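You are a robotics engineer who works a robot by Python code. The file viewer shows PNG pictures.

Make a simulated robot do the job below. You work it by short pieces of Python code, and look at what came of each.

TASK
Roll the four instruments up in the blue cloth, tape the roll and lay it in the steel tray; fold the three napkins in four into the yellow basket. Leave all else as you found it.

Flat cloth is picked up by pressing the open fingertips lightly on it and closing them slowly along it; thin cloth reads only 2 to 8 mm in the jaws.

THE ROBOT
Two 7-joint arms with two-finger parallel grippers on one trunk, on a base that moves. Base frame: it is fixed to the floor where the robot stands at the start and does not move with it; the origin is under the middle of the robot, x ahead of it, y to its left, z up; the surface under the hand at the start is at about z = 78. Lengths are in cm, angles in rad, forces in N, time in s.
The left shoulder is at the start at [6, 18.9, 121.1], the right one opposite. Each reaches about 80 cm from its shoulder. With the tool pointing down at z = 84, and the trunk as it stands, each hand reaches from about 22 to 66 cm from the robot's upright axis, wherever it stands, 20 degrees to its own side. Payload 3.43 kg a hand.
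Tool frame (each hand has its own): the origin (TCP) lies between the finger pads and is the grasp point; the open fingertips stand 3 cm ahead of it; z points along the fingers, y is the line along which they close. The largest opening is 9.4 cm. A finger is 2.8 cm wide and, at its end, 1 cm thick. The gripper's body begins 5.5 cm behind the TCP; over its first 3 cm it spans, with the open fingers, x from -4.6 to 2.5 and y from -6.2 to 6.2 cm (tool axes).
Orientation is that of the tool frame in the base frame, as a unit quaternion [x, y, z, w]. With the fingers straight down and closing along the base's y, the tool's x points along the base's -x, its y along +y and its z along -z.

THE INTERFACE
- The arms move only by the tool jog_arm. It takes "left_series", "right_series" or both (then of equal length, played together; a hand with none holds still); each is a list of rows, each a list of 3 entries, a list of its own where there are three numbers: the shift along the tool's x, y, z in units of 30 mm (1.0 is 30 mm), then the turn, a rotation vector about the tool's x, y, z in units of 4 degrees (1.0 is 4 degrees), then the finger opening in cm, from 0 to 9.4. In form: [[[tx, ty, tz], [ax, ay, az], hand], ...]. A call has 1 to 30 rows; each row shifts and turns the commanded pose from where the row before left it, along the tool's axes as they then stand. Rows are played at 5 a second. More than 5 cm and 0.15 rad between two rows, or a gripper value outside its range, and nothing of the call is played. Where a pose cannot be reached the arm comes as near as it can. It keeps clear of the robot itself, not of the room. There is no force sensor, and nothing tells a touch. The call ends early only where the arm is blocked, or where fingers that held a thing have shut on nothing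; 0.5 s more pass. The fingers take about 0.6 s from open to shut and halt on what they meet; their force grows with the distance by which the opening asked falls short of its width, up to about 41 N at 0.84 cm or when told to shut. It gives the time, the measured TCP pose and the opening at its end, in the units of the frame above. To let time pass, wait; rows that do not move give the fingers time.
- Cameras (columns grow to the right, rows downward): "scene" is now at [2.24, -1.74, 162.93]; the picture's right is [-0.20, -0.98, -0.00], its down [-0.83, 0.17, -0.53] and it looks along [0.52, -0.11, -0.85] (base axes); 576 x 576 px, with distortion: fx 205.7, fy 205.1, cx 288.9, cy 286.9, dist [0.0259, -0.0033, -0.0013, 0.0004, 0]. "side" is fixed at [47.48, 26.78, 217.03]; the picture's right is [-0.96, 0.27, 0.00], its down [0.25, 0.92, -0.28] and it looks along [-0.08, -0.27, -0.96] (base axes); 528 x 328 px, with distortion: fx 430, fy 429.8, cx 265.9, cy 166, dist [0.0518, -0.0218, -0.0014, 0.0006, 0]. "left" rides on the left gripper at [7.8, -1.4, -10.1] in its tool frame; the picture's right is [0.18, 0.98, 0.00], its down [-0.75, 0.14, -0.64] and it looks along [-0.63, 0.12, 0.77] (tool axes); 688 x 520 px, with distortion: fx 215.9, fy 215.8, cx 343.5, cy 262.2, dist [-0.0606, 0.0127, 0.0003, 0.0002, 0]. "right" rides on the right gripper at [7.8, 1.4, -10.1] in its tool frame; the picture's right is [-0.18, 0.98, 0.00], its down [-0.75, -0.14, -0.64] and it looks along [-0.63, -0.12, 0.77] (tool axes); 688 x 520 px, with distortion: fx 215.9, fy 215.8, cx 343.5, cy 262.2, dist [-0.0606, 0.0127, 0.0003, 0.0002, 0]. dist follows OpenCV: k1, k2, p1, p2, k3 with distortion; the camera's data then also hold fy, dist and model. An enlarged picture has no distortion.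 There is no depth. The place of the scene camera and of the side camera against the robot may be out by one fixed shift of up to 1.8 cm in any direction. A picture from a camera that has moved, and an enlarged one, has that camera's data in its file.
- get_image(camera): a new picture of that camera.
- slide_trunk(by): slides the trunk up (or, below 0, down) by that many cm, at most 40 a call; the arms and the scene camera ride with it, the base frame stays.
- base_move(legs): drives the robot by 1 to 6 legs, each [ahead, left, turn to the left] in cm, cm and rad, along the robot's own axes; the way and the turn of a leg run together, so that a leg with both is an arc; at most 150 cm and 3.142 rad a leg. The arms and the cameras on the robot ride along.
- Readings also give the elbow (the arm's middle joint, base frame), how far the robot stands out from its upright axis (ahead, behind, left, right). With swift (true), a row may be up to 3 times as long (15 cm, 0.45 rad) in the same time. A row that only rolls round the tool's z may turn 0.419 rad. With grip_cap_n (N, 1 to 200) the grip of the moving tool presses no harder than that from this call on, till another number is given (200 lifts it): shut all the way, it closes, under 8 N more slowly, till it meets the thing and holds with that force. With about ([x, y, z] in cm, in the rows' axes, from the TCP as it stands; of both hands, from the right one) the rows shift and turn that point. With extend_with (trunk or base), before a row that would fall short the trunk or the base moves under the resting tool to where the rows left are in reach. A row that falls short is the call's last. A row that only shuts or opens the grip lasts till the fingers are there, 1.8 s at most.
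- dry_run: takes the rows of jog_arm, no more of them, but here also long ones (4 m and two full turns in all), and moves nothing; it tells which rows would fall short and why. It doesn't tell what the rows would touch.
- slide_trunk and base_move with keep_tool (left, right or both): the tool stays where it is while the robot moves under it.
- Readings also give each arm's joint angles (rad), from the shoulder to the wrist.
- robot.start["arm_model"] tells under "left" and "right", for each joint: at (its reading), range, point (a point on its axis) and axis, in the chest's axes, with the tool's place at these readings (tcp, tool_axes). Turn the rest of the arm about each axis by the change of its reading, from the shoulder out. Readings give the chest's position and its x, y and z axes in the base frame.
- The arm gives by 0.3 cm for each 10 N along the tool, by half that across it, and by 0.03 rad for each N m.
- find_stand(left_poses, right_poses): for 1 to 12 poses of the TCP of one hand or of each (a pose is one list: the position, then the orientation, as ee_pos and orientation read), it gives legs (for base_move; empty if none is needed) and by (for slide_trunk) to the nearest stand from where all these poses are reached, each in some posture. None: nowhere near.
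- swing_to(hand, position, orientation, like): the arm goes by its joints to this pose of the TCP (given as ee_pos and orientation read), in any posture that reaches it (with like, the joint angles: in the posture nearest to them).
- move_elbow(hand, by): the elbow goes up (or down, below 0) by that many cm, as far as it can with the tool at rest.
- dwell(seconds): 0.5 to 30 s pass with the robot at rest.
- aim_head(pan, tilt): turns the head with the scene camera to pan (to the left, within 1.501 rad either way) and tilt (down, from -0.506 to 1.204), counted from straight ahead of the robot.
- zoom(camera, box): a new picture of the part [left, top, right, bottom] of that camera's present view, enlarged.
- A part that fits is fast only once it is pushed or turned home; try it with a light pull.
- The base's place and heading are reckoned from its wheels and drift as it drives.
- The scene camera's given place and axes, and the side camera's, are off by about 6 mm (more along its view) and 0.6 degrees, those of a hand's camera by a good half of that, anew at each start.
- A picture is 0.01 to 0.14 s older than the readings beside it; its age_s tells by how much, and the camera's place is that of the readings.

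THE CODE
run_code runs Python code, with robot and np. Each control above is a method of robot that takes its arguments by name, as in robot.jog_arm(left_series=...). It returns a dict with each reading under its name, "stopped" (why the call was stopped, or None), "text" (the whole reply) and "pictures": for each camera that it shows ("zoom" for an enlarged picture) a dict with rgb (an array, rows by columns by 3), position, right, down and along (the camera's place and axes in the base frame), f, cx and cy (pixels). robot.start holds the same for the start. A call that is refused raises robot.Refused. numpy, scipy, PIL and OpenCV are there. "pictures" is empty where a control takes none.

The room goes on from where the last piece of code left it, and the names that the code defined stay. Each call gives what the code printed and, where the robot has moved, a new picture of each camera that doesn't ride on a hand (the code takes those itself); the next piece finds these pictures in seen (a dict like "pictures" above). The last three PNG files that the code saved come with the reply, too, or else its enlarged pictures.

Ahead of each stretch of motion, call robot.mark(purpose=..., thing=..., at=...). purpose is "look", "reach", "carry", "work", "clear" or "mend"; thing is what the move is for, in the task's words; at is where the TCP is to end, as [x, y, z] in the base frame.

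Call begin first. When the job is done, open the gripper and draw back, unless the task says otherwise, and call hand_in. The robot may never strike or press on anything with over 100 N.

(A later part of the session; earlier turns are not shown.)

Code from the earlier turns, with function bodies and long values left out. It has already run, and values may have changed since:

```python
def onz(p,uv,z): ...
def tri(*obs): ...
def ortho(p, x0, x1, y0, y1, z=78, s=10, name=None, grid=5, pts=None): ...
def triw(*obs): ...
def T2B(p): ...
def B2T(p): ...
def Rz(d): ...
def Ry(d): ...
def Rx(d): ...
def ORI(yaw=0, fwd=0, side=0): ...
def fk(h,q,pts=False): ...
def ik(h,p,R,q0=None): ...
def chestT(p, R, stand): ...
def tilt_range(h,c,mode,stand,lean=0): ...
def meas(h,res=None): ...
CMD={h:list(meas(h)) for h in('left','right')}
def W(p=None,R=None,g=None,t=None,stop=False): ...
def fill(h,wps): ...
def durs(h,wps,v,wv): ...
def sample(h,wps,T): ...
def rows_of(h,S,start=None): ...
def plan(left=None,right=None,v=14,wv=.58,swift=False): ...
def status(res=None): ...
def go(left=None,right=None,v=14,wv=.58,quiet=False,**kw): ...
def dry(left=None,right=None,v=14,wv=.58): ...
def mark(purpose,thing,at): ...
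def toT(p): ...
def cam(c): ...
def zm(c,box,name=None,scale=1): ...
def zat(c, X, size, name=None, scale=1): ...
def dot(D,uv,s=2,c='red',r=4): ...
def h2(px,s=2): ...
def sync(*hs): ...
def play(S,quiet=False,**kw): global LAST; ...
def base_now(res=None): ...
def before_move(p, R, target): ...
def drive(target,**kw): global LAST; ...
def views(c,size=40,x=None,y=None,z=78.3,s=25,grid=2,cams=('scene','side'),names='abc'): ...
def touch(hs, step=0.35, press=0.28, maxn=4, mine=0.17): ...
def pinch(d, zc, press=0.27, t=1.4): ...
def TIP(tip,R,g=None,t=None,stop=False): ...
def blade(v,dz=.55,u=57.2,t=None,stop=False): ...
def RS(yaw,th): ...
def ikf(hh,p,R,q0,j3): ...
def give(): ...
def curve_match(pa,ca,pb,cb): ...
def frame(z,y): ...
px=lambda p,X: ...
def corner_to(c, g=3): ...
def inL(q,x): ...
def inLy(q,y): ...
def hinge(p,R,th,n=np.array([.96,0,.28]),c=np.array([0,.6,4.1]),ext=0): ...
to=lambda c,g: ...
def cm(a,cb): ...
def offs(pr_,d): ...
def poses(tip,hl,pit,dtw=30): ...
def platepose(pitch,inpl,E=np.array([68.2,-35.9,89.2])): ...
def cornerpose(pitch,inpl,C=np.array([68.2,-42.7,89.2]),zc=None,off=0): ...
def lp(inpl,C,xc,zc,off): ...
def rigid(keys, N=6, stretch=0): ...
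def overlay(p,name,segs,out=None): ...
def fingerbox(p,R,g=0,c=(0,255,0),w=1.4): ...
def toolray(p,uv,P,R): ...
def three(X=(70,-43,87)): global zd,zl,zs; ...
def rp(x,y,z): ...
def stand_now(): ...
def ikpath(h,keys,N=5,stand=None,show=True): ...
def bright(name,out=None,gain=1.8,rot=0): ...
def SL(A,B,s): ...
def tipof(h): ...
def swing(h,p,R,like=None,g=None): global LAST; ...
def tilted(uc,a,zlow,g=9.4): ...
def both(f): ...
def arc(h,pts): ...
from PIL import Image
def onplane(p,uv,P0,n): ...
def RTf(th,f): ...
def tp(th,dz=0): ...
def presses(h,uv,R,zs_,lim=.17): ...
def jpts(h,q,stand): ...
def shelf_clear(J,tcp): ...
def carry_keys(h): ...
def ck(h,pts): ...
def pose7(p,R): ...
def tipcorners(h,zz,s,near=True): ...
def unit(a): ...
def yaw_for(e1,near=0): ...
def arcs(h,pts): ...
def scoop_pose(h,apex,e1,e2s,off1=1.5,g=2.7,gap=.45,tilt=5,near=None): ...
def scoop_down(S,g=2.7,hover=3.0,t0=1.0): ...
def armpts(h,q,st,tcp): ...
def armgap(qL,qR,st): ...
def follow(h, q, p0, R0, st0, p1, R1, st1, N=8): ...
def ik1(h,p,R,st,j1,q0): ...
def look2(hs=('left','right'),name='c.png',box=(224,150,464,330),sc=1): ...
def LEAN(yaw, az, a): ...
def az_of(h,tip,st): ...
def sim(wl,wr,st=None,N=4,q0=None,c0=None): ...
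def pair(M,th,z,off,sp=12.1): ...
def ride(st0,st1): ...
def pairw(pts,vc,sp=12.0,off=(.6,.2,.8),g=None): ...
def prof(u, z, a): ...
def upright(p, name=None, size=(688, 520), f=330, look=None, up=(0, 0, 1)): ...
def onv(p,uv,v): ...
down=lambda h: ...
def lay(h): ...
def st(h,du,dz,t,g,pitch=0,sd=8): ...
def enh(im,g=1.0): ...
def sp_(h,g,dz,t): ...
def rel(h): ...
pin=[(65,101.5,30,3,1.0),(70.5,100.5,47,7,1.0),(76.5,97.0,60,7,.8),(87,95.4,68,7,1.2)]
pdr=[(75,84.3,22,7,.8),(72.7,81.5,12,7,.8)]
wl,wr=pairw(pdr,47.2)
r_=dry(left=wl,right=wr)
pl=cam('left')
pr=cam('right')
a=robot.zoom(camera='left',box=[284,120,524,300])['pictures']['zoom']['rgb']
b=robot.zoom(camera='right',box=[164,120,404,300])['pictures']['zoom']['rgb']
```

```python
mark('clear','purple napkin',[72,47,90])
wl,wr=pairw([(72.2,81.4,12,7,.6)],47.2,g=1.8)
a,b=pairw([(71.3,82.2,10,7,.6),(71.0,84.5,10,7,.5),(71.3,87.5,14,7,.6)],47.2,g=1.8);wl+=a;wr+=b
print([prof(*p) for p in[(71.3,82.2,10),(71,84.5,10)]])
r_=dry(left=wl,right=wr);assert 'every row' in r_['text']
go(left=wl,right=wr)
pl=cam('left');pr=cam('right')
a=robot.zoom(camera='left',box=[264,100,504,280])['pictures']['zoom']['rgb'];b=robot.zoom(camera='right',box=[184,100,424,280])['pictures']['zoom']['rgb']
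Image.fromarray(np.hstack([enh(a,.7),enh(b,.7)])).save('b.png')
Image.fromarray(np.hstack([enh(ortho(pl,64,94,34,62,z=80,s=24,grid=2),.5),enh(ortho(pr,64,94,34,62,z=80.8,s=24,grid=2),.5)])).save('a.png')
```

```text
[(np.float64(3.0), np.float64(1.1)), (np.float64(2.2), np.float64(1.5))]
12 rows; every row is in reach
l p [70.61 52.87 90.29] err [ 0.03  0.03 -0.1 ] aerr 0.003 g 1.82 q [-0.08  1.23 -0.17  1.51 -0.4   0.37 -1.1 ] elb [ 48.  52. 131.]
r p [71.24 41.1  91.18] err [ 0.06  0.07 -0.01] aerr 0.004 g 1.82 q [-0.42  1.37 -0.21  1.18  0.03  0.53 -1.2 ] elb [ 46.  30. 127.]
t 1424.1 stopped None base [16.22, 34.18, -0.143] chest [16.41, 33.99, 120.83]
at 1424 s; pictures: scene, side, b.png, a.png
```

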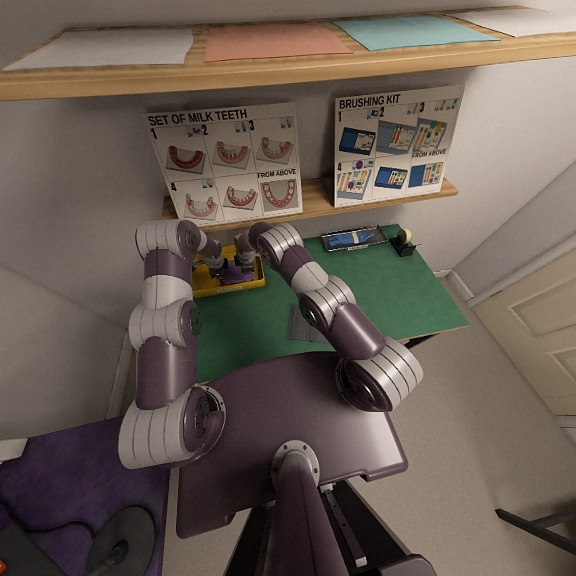

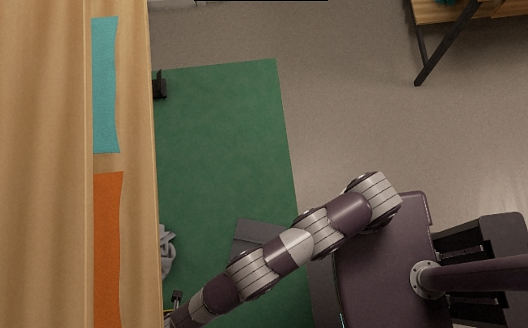

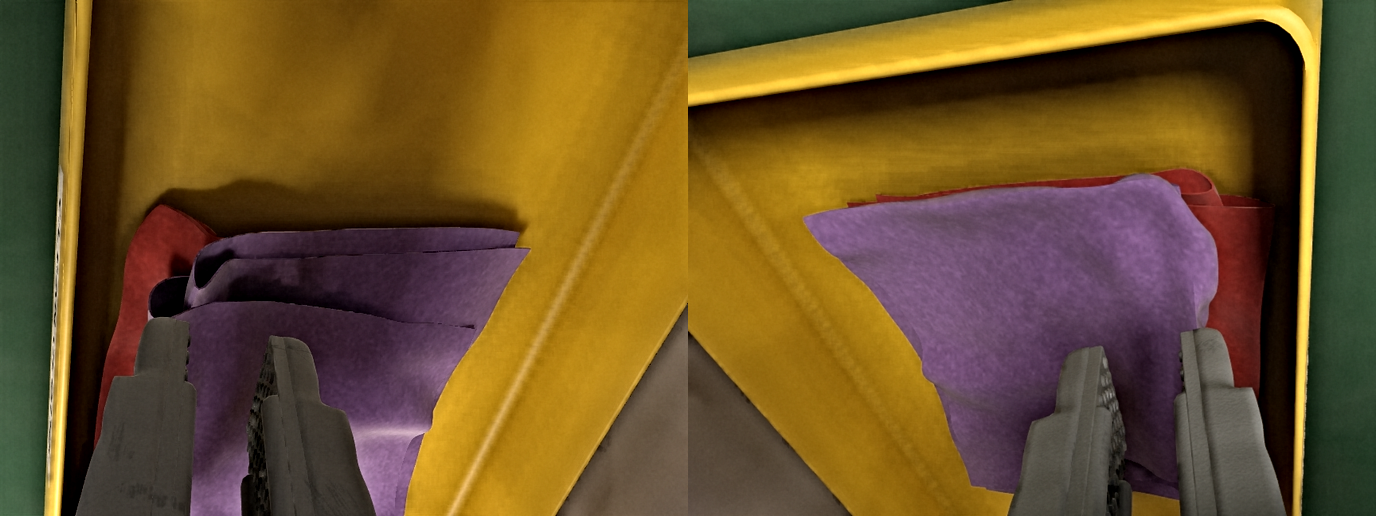

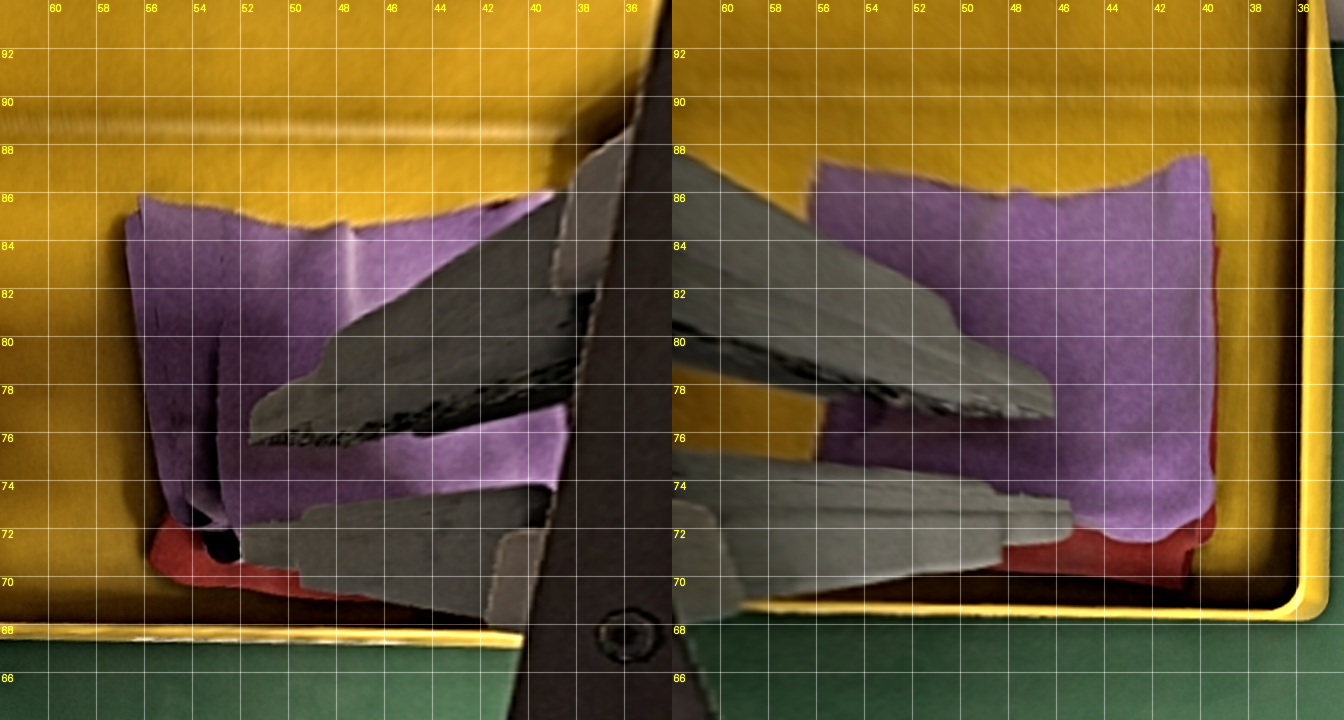

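```python
mark('reach','grey napkin',[70,20,92])
wl=[TIP([66,52,91],ORI(-90,14,7),2.0,t=.8),TIP([56,48,93],ORI(-90,8,7),2.5,t=1.0)]
wr=[TIP([69,32,91],ORI(90,16,0),2.0,t=.8),TIP([72,22,91],ORI(90,28,-3),3.0,t=1.0)]
print(prof(72,90.2,28))
r_=dry(left=wl,right=wr);assert 'every row' in r_['text']
go(left=wl,right=wr)
pr=cam('right');ps=cam('scene')
Image.fromarray(pr['rgb']).resize((1376,1040),Image.LANCZOS).save('a.png')
gz=zat('right',[80,16,81],28);Image.fromarray(enh(gz['rgb'],.4)).resize((1376,1040),Image.LANCZOS).save('b.png')
sz=zat('scene',[78,30,81],60);Image.fromarray(enh(sz['rgb'],.3)).resize((1000,1000),Image.LANCZOS).save('c.png')
```

```text
(np.float64(4.1), np.float64(5.7))
9 rows; every row is in reach
l p [55.62 47.68 95.94] err [ 0.04  0.04 -0.01] aerr 0.005 g 2.51 q [-0.26  0.8  -0.01  2.06 -0.69  0.24 -0.65] elb [ 42.  48. 141.]
r p [70.59 22.28 93.6 ] err [-0.    0.14 -0.05] aerr 0.003 g 3.1 q [-0.15  0.87  0.34  1.44 -1.43  0.11 -0.04] elb [ 45.  21. 134.]
t 1427.2 stopped None base [16.22, 34.18, -0.143] chest [16.34, 33.94, 121.19]
at 1427 s; pictures: scene, side, a.png, b.png, c.png
```

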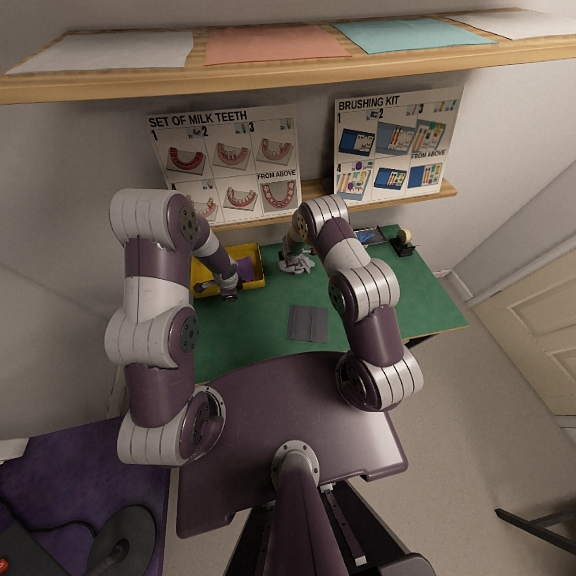

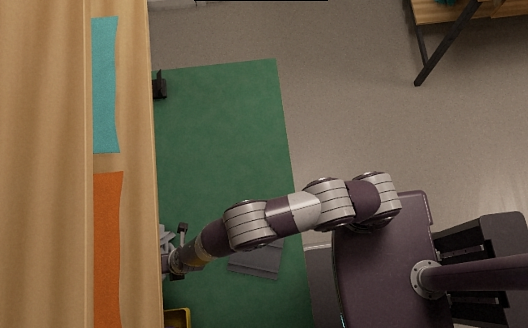

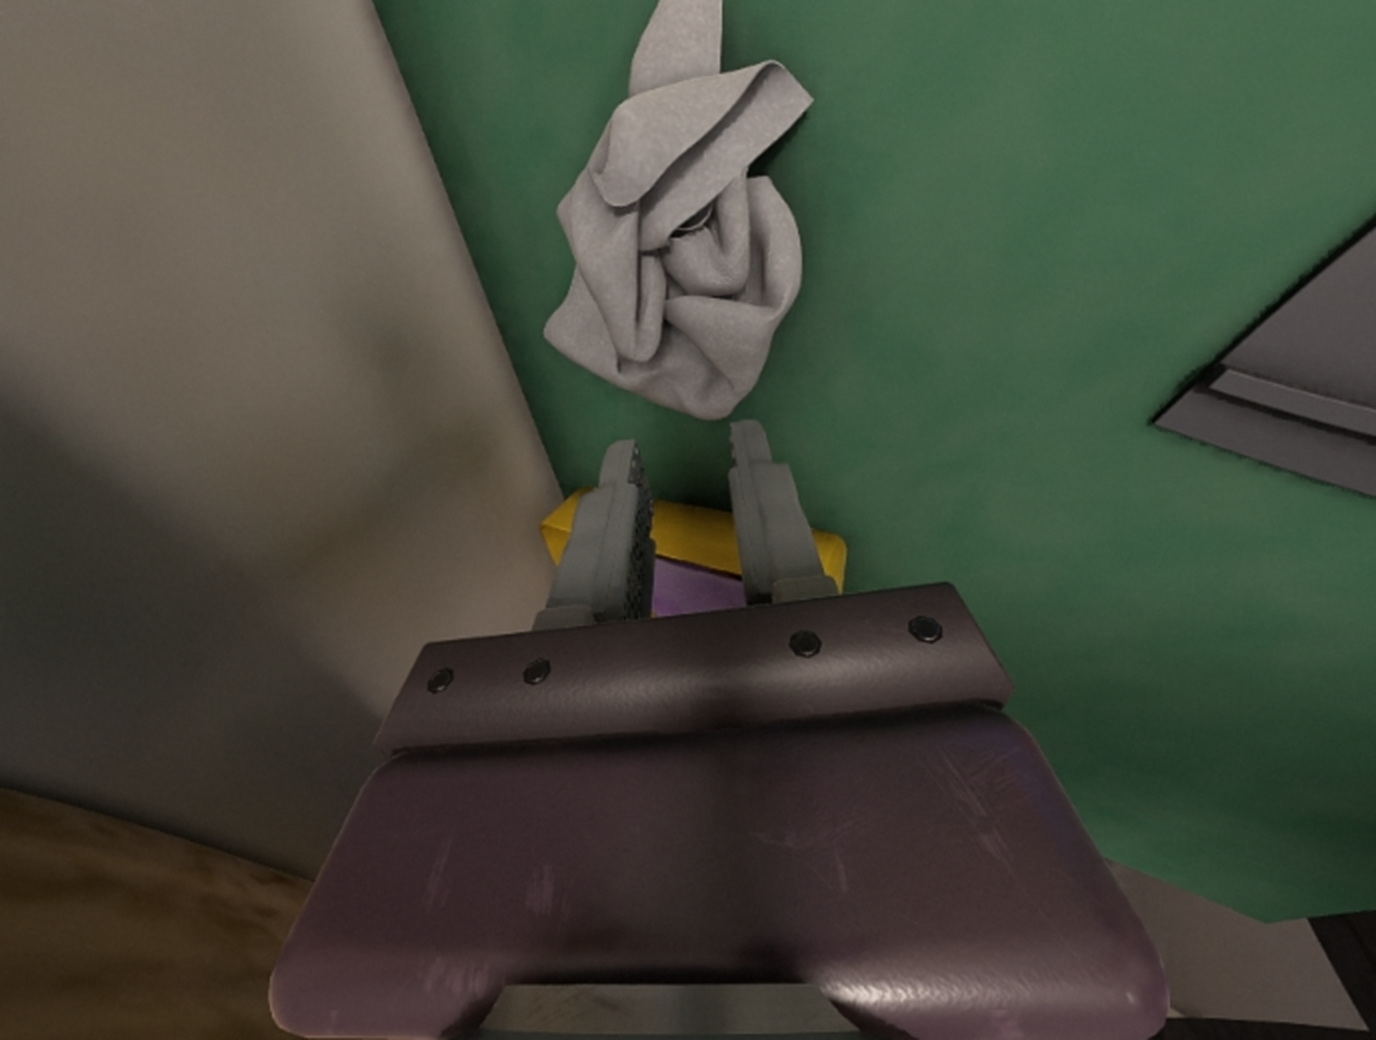

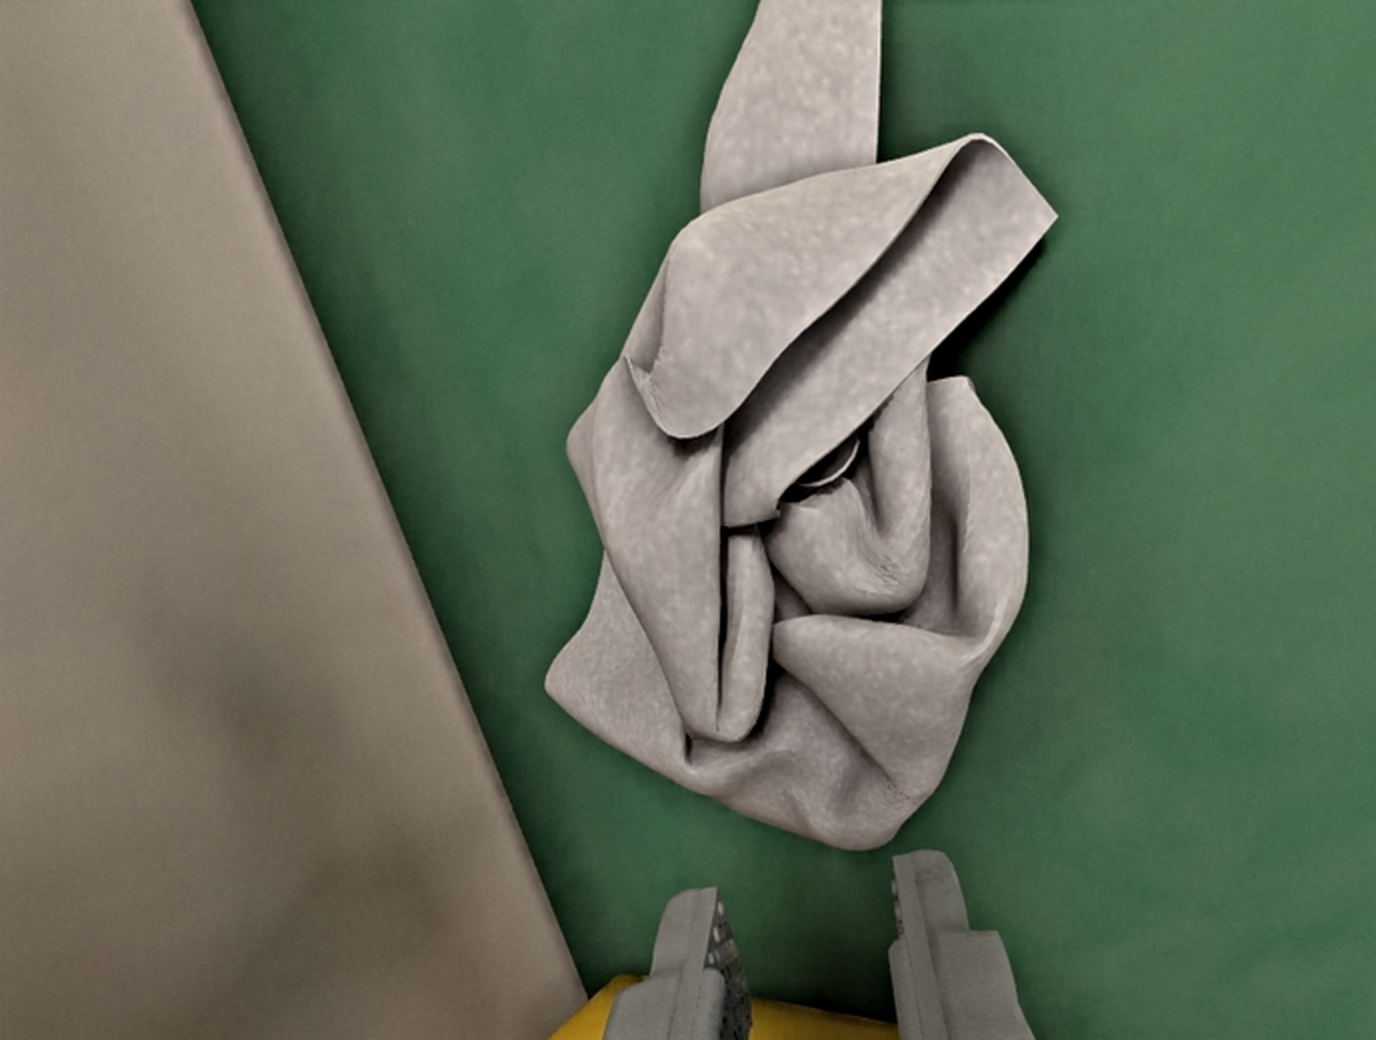

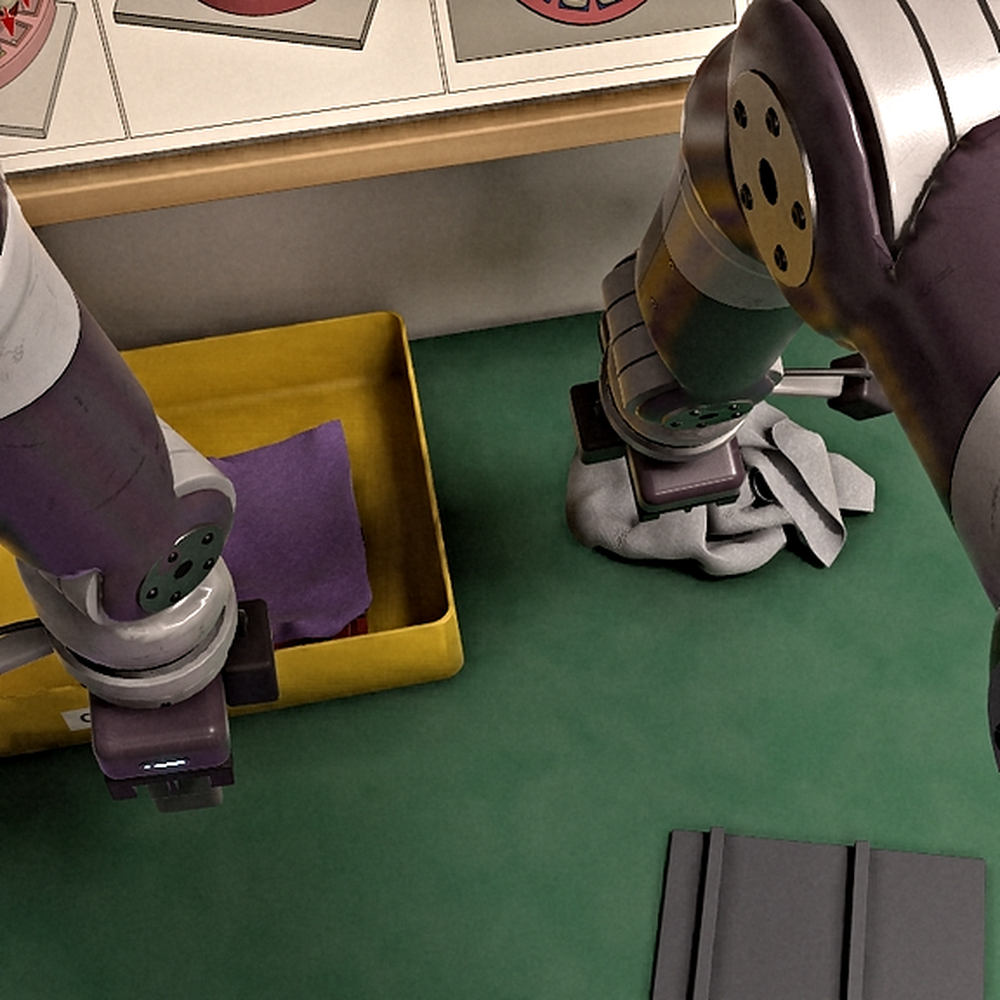

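```python
z1=robot.zoom(camera='right',box=[310,80,380,135])['pictures']['zoom'];z2=robot.zoom(camera='right',box=[310,0,430,90])['pictures']['zoom']
Image.fromarray(np.hstack([np.clip(z1['rgb'].astype(float)**.8*3,0,255).astype(np.uint8),z2['rgb']])).save('a.png')
s2=zat('scene',[74,12,81],18);Image.fromarray(s2['rgb']).resize((1152,1152),Image.LANCZOS).save('b.png')
d2=zat('side',[72,12,81],18);Image.fromarray(d2['rgb']).resize((1056,656),Image.LANCZOS).save('c.png')
print(tri((gz,h2((1058,215))),(sz,(np.array([829,568])+.5)*.576-.5)))
print(tri((gz,h2((980,133))),(sz,(np.array([846,535])+.5)*.576-.5)))
```

```text
(array([70.88, 11.76, 78.36]), array([0.45, 0.45]))
(array([72.21, 10.4 , 79.48]), array([0.42, 0.42]))
at 1427 s; pictures: a.png, b.png, c.png
```

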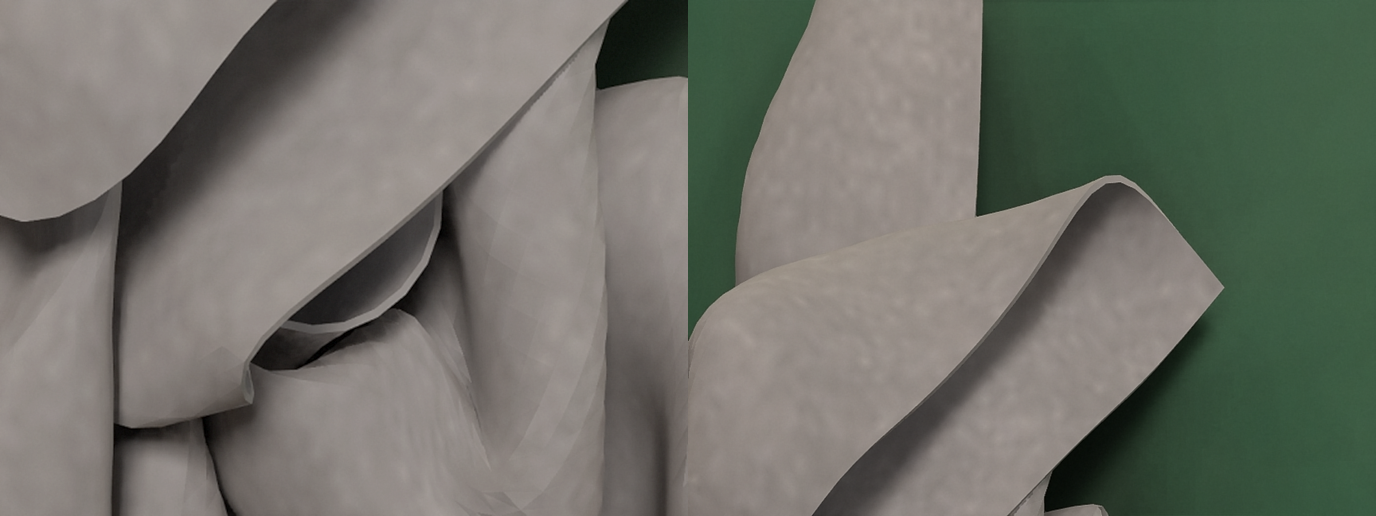

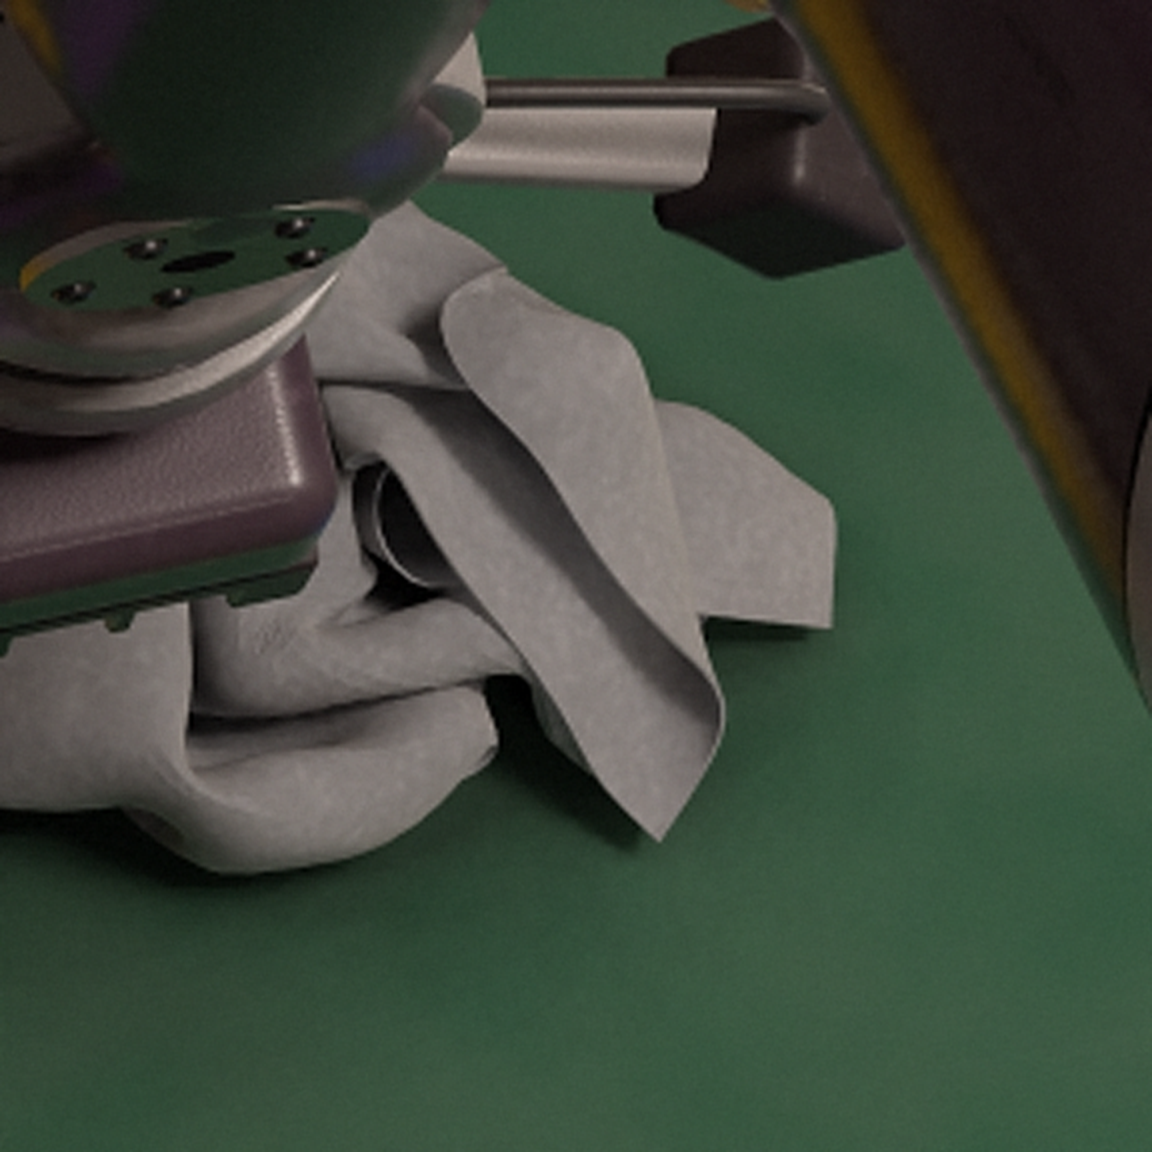

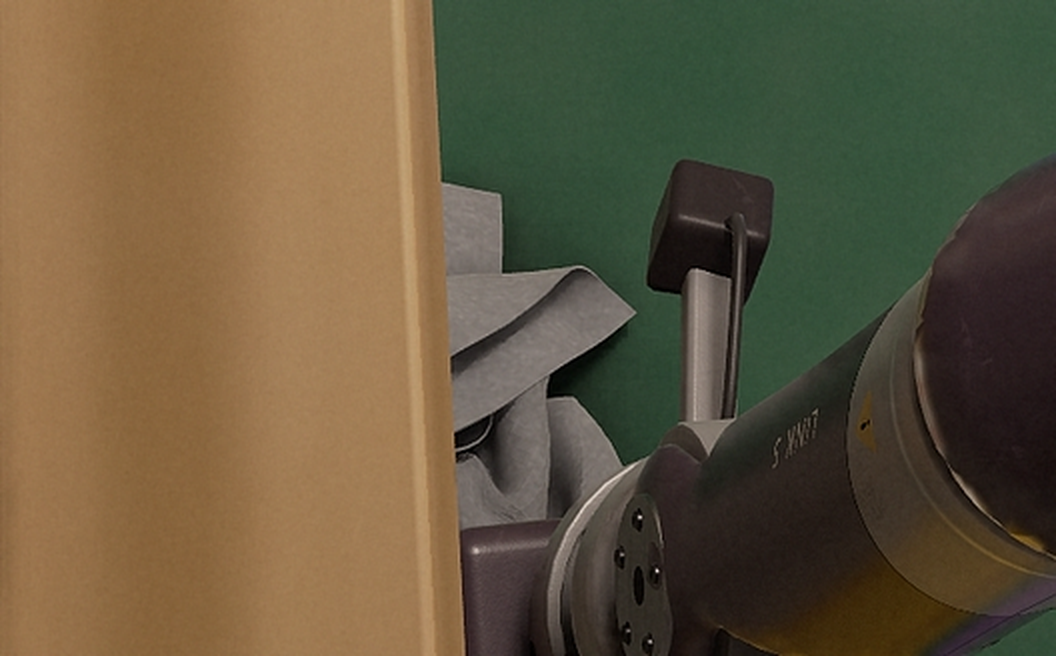

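```python
mark('reach','grey napkin',[71.5,12,82])
wr=[TIP([70,14,88],ORI(35,18,-2),4.6,t=1.2),TIP([70.8,11.9,84.5],ORI(0,12),4.6,t=1.0)]
sim([W(),W()],wr);r_=dry(right=wr);assert 'every row' in r_['text']
go(right=wr)
g2=zat('right',[72.5,12,80],14);Image.fromarray(enh(g2['rgb'],.4)).resize((1376,1040),Image.LANCZOS).save('a.png')
```

```text
L [-0.27  0.81 -0.02  2.04 -0.65  0.26 -0.68] 0.0 R [ 0.05  1.14 -0.07  1.59 -0.09  0.17 -0.58] 0.0 gap 19.8 shelf [np.float64(19.8), np.float64(10.1)]
L [-0.27  0.81 -0.02  2.04 -0.65  0.26 -0.68] 0.0 R [ 0.1   1.3  -0.11  1.37  0.06  0.38 -0.16] 0.0 gap 21.6 shelf [np.float64(19.8), np.float64(8.0)]
13 rows; every row is in reach
l p [55.62 47.64 95.95] err [ 0.04 -0.    0.  ] aerr 0.006 g 2.51 q [-0.26  0.79 -0.    2.06 -0.7   0.24 -0.65] elb [ 42.  48. 141.]
r p [70.18 11.97 87.4 ] err [ 0.    0.07 -0.03] aerr 0.004 g 4.59 q [ 0.09  1.32 -0.17  1.42  0.06  0.36 -0.16] elb [ 48.  14. 128.]
t 1430.4 stopped None base [16.22, 34.18, -0.143] chest [16.35, 33.89, 121.19]
at 1430 s; pictures: scene, side, a.png
```

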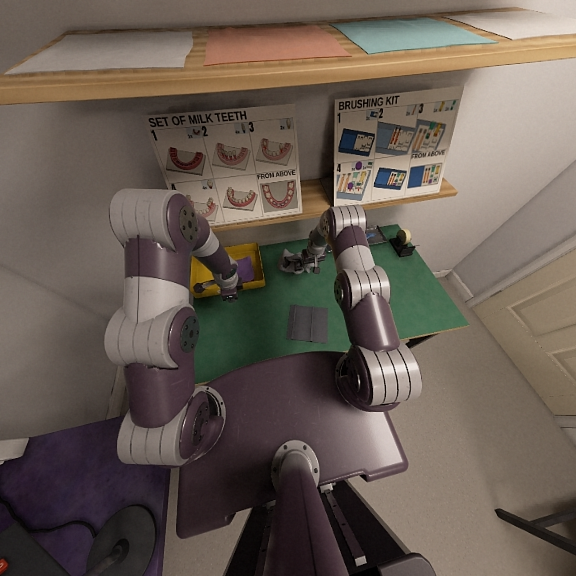

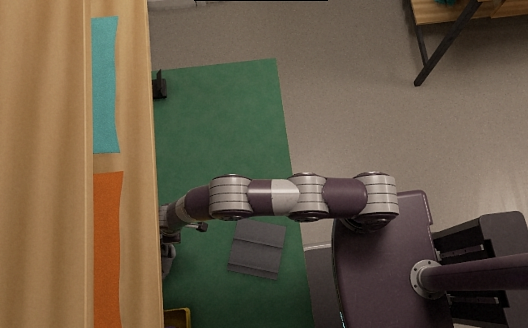

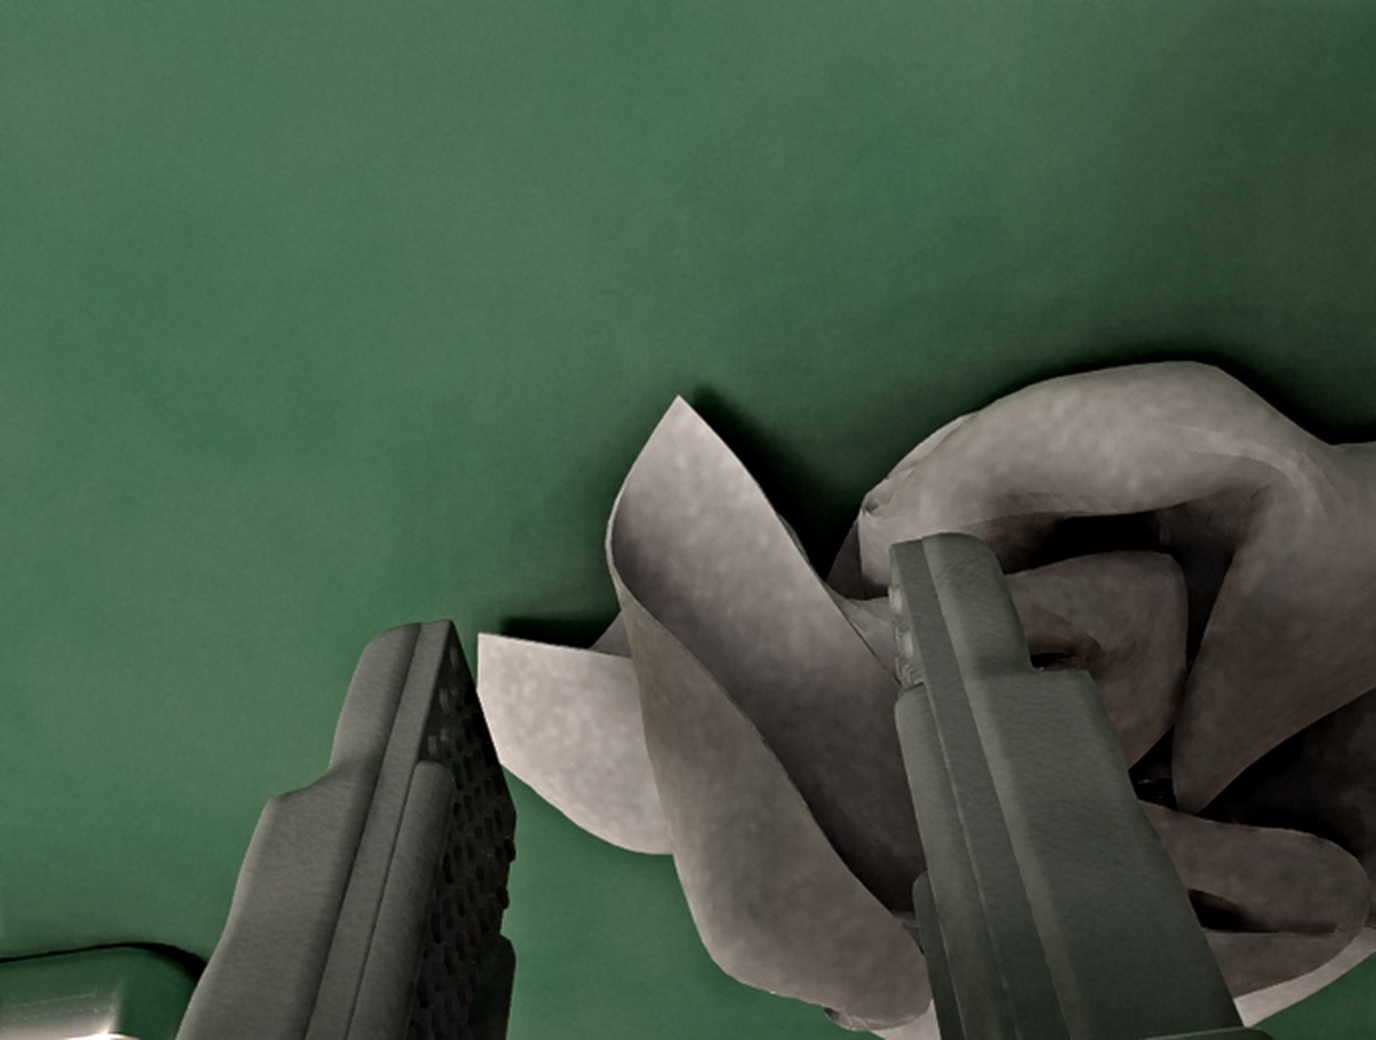

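```python
print('apex',tri((gz,h2((1058,215))),(g2,h2((679,396)))))
print('fold top',tri((gz,h2((975,133))),(g2,h2((610,555)))))
print('edge end',tri((gz,h2((775,505))),(g2,h2((935,720)))))
print('edge at 2 pts',[onz(gz,h2(q),z).round(1) for q,z in(((1000,275),80),((940,340),80.7),((870,410),81.5))])
print('B',onz(g2,h2((479,633)),79.5).round(1),onz(g2,h2((479,633)),80.2).round(1))
print('lobe',tri((gz,h2((970,378))),(g2,h2((862,512)))))
```

```text
apex (array([70.72, 12.27, 79.56]), array([0.05, 0.05]))
fold top (array([71.86, 11.05, 81.12]), array([0.03, 0.03]))
edge end (array([79.63, 16.05, 77.59]), array([0.47, 0.47]))
edge at 2 pts [array([71.8, 13. , 80. ]), array([72.9, 13.8, 80.7]), array([74.3, 14.8, 81.5])]
B [74.2  8.4 79.5] [73.6  8.7 80.2]
lobe (array([72.36, 14.49, 80.47]), array([0.09, 0.09]))
at 1430 s; pictures: none, as the robot has not moved
```

```python
Rg=ORI(0,10)
wr=[TIP([70.7,12.05,81.8],Rg,4.0,t=.6),TIP([71.3,12.05,79.2],Rg,4.0,t=.8,stop=True),W(g=.8,t=.8),W(g=0,t=.4),W(t=.3)]
r_=dry(right=wr);assert 'every row' in r_['text']
try: go(right=wr)
except RuntimeError: CMD['right'][2]=0
g3=zat('right',[71.5,12,80],9);Image.fromarray(enh(g3['rgb'],.4)).save('a.png')
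```

```text
15 rows; every row is in reach
l p [55.63 47.64 95.95] err [0.05 0.   0.  ] aerr 0.006 g 2.51 q [-0.26  0.79 -0.    2.06 -0.7   0.24 -0.65] elb [ 42.  48. 141.]
r p [70.78 12.16 82.05] err [ 0.    0.11 -0.1 ] aerr 0.002 g 0.89 q [ 0.08  1.5  -0.17  1.22  0.04  0.42 -0.13] elb [ 49.  14. 123.]
t 1434.7 stopped None base [16.22, 34.18, -0.143] chest [16.36, 33.89, 121.19]
at 1435 s; pictures: scene, side, a.png
```

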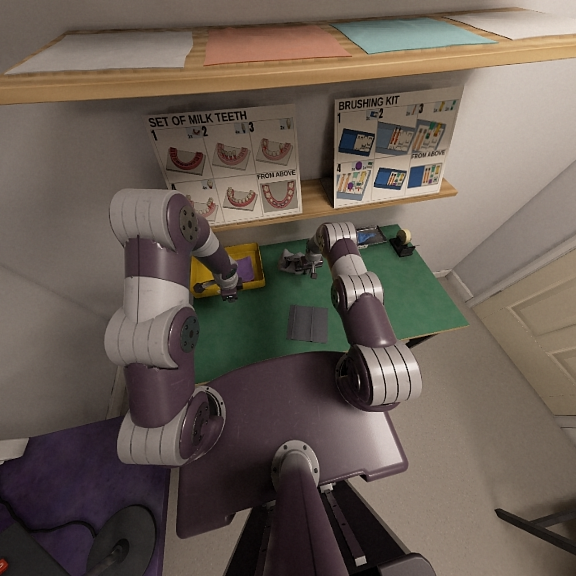

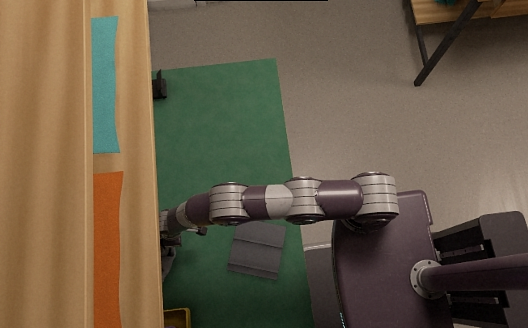

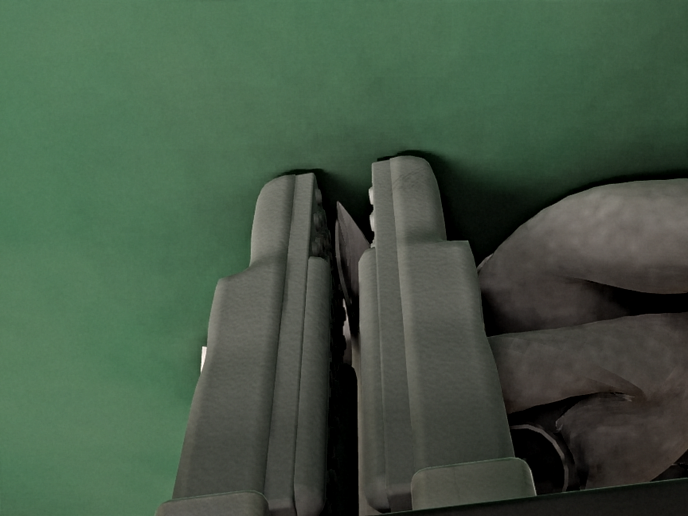

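```python
mark('carry','grey napkin',[57,-23,106])
wr=[TIP([69.5,12,84],ORI(0,13),0,t=.8),TIP([66,11,94],ORI(15,20),t=1.0),TIP([63.5,10,103],ORI(30,25),t=1.2)]
sim([W()]*3,wr);r_=dry(right=wr);assert 'every row' in r_['text']
go(right=wr)
sz=zat('scene',[70,13,88],50);Image.fromarray(enh(sz['rgb'],.3)).resize((1000,1000),Image.LANCZOS).save('c.png')
Image.fromarray(np.hstack([cam('left')['rgb'],cam('right')['rgb']])).save('a.png')
```

```text
L [-0.27  0.81 -0.02  2.04 -0.65  0.26 -0.68] 0.0 R [ 0.11  1.29 -0.13  1.47  0.09  0.29 -0.19] 0.0 gap 21.7 shelf [np.float64(19.8), np.float64(9.7)]
L [-0.27  0.81 -0.02  2.04 -0.65  0.26 -0.68] 0.0 R [ 0.15  0.88 -0.    1.82  0.48  0.11 -0.88] 0.0 gap 22.7 shelf [np.float64(19.8), np.float64(12.4)]
L [-0.27  0.81 -0.02  2.04 -0.65  0.26 -0.68] 0.0 R [ 0.19  0.52  0.12  1.95  0.62  0.14 -1.32] 0.0 gap 23.3 shelf [np.float64(19.8), np.float64(12.0)]
15 rows; every row is in reach
l p [55.6  47.62 95.94] err [ 0.02 -0.01 -0.01] aerr 0.006 g 2.51 q [-0.26  0.76  0.08  2.   -0.68  0.24 -0.66] elb [ 42.  48. 141.]
r p [ 62.3   10.04 105.75] err [0.07 0.04 0.03] aerr 0.005 g 0.86 q [ 0.18  0.55  0.06  2.    0.69  0.13 -1.38] elb [ 37.  13. 146.]
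t 1438.0 stopped None base [16.22, 34.18, -0.143] chest [16.28, 33.88, 121.39]
at 1439 s; pictures: scene, side, c.png, a.png
```

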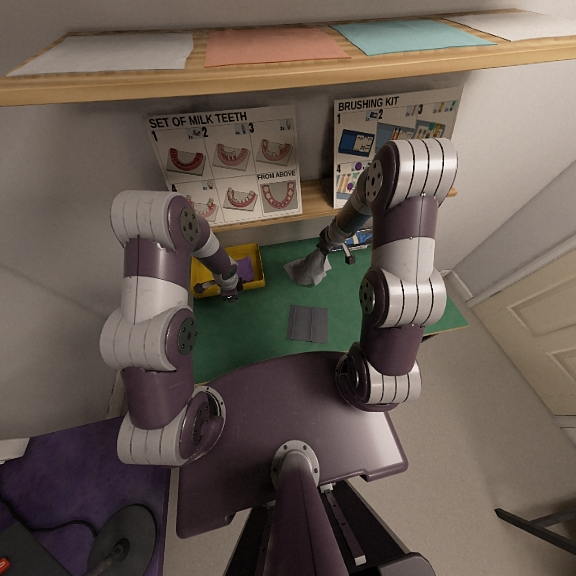

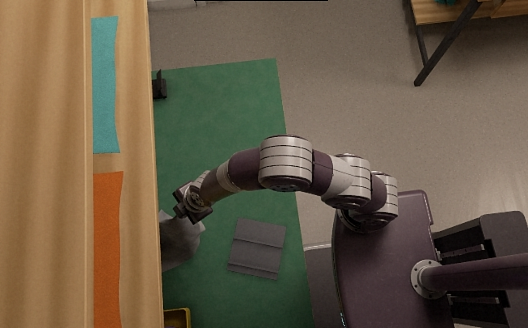

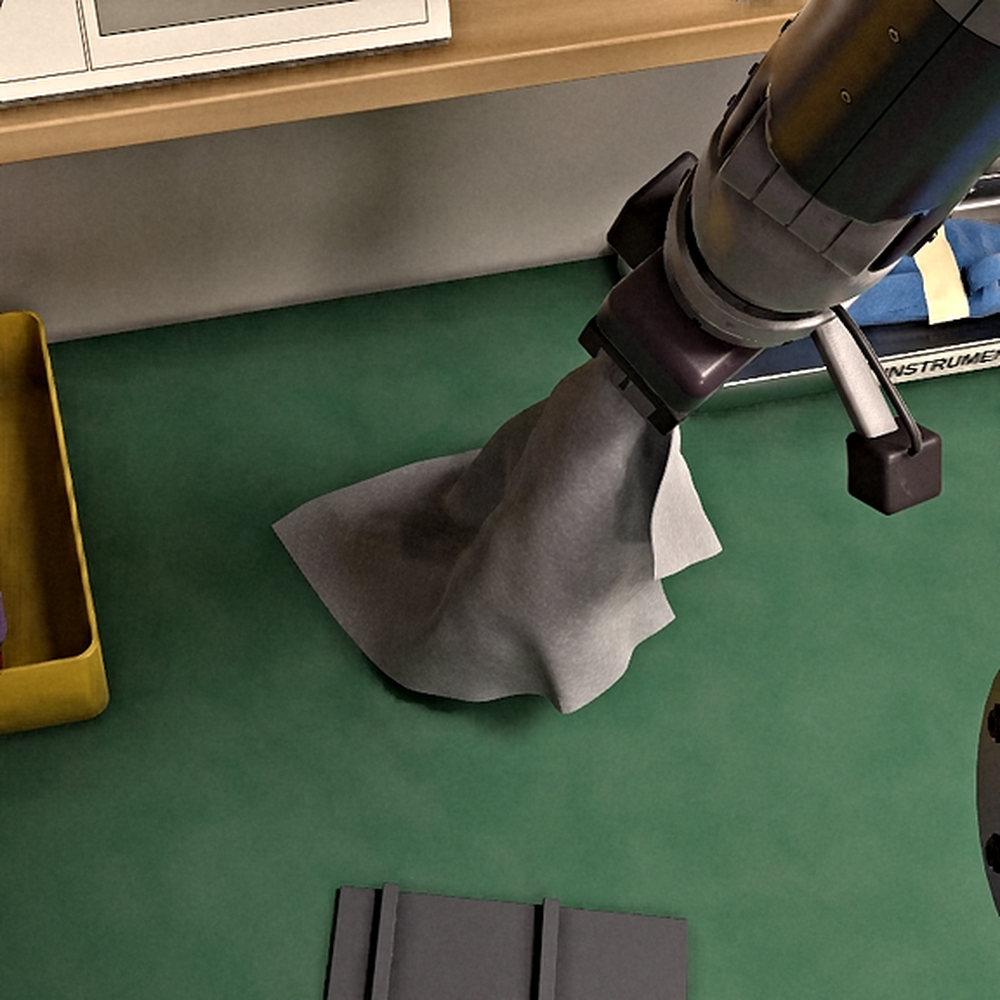

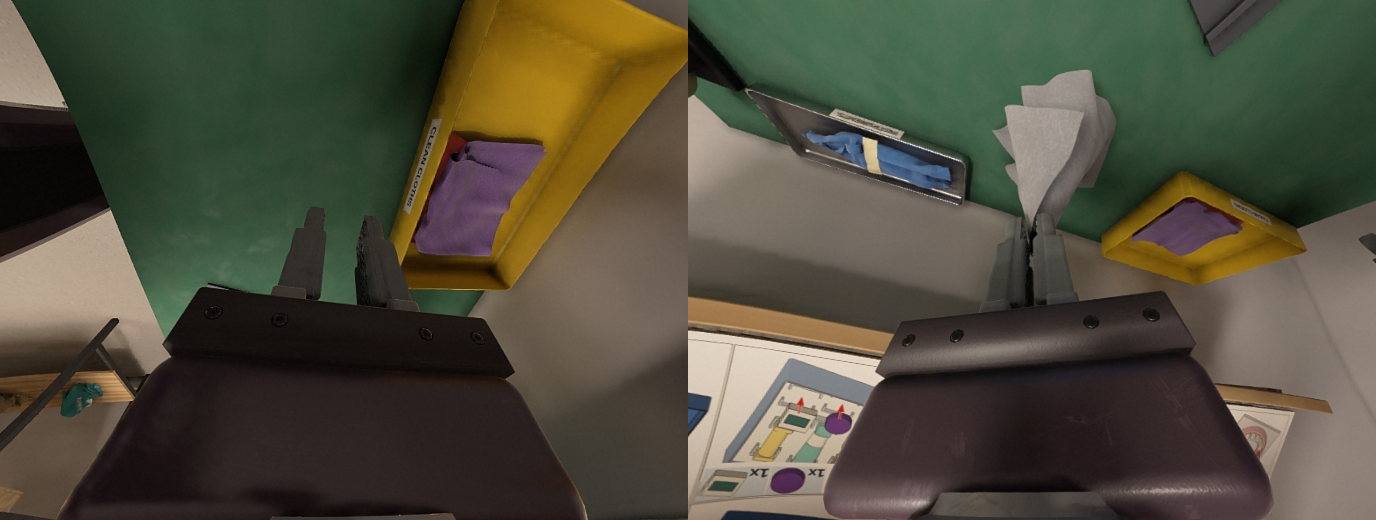

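```python
drive((4.0,-3,0))
CMD['right'][2]=0;CMD['left'][2]=2.5
sz=zat('scene',[58,-20,84],55);Image.fromarray(enh(sz['rgb'],.3)).resize((1000,1000),Image.LANCZOS).save('c.png')
pl=cam('left');pr=cam('right');pd=cam('side')
Image.fromarray(np.hstack([pl['rgb'],pr['rgb']])).save('a.png')
sd=zat('side',[58,-20,82],50);Image.fromarray(enh(sd['rgb'],.3)).resize((1056,656),Image.LANCZOS).save('b.png')
```

```text
base now [ 3.259 -3.475 -0.011] None
l p [47.84  8.31 95.95] err [0. 0. 0.] aerr 0.000 g 2.51 q [-0.26  0.76  0.08  2.   -0.69  0.24 -0.66] elb [ 34.   9. 141.]
r p [ 54.4  -29.29 105.7 ] err [0. 0. 0.] aerr 0.000 g 0.86 q [ 0.18  0.55  0.06  2.    0.69  0.13 -1.38] elb [ 29. -26. 146.]
t 1442.3 stopped None base [2.75, -3.89, -0.149] chest [3.17, -3.92, 121.39]
at 1444 s; pictures: scene, side, c.png, a.png, b.png
```

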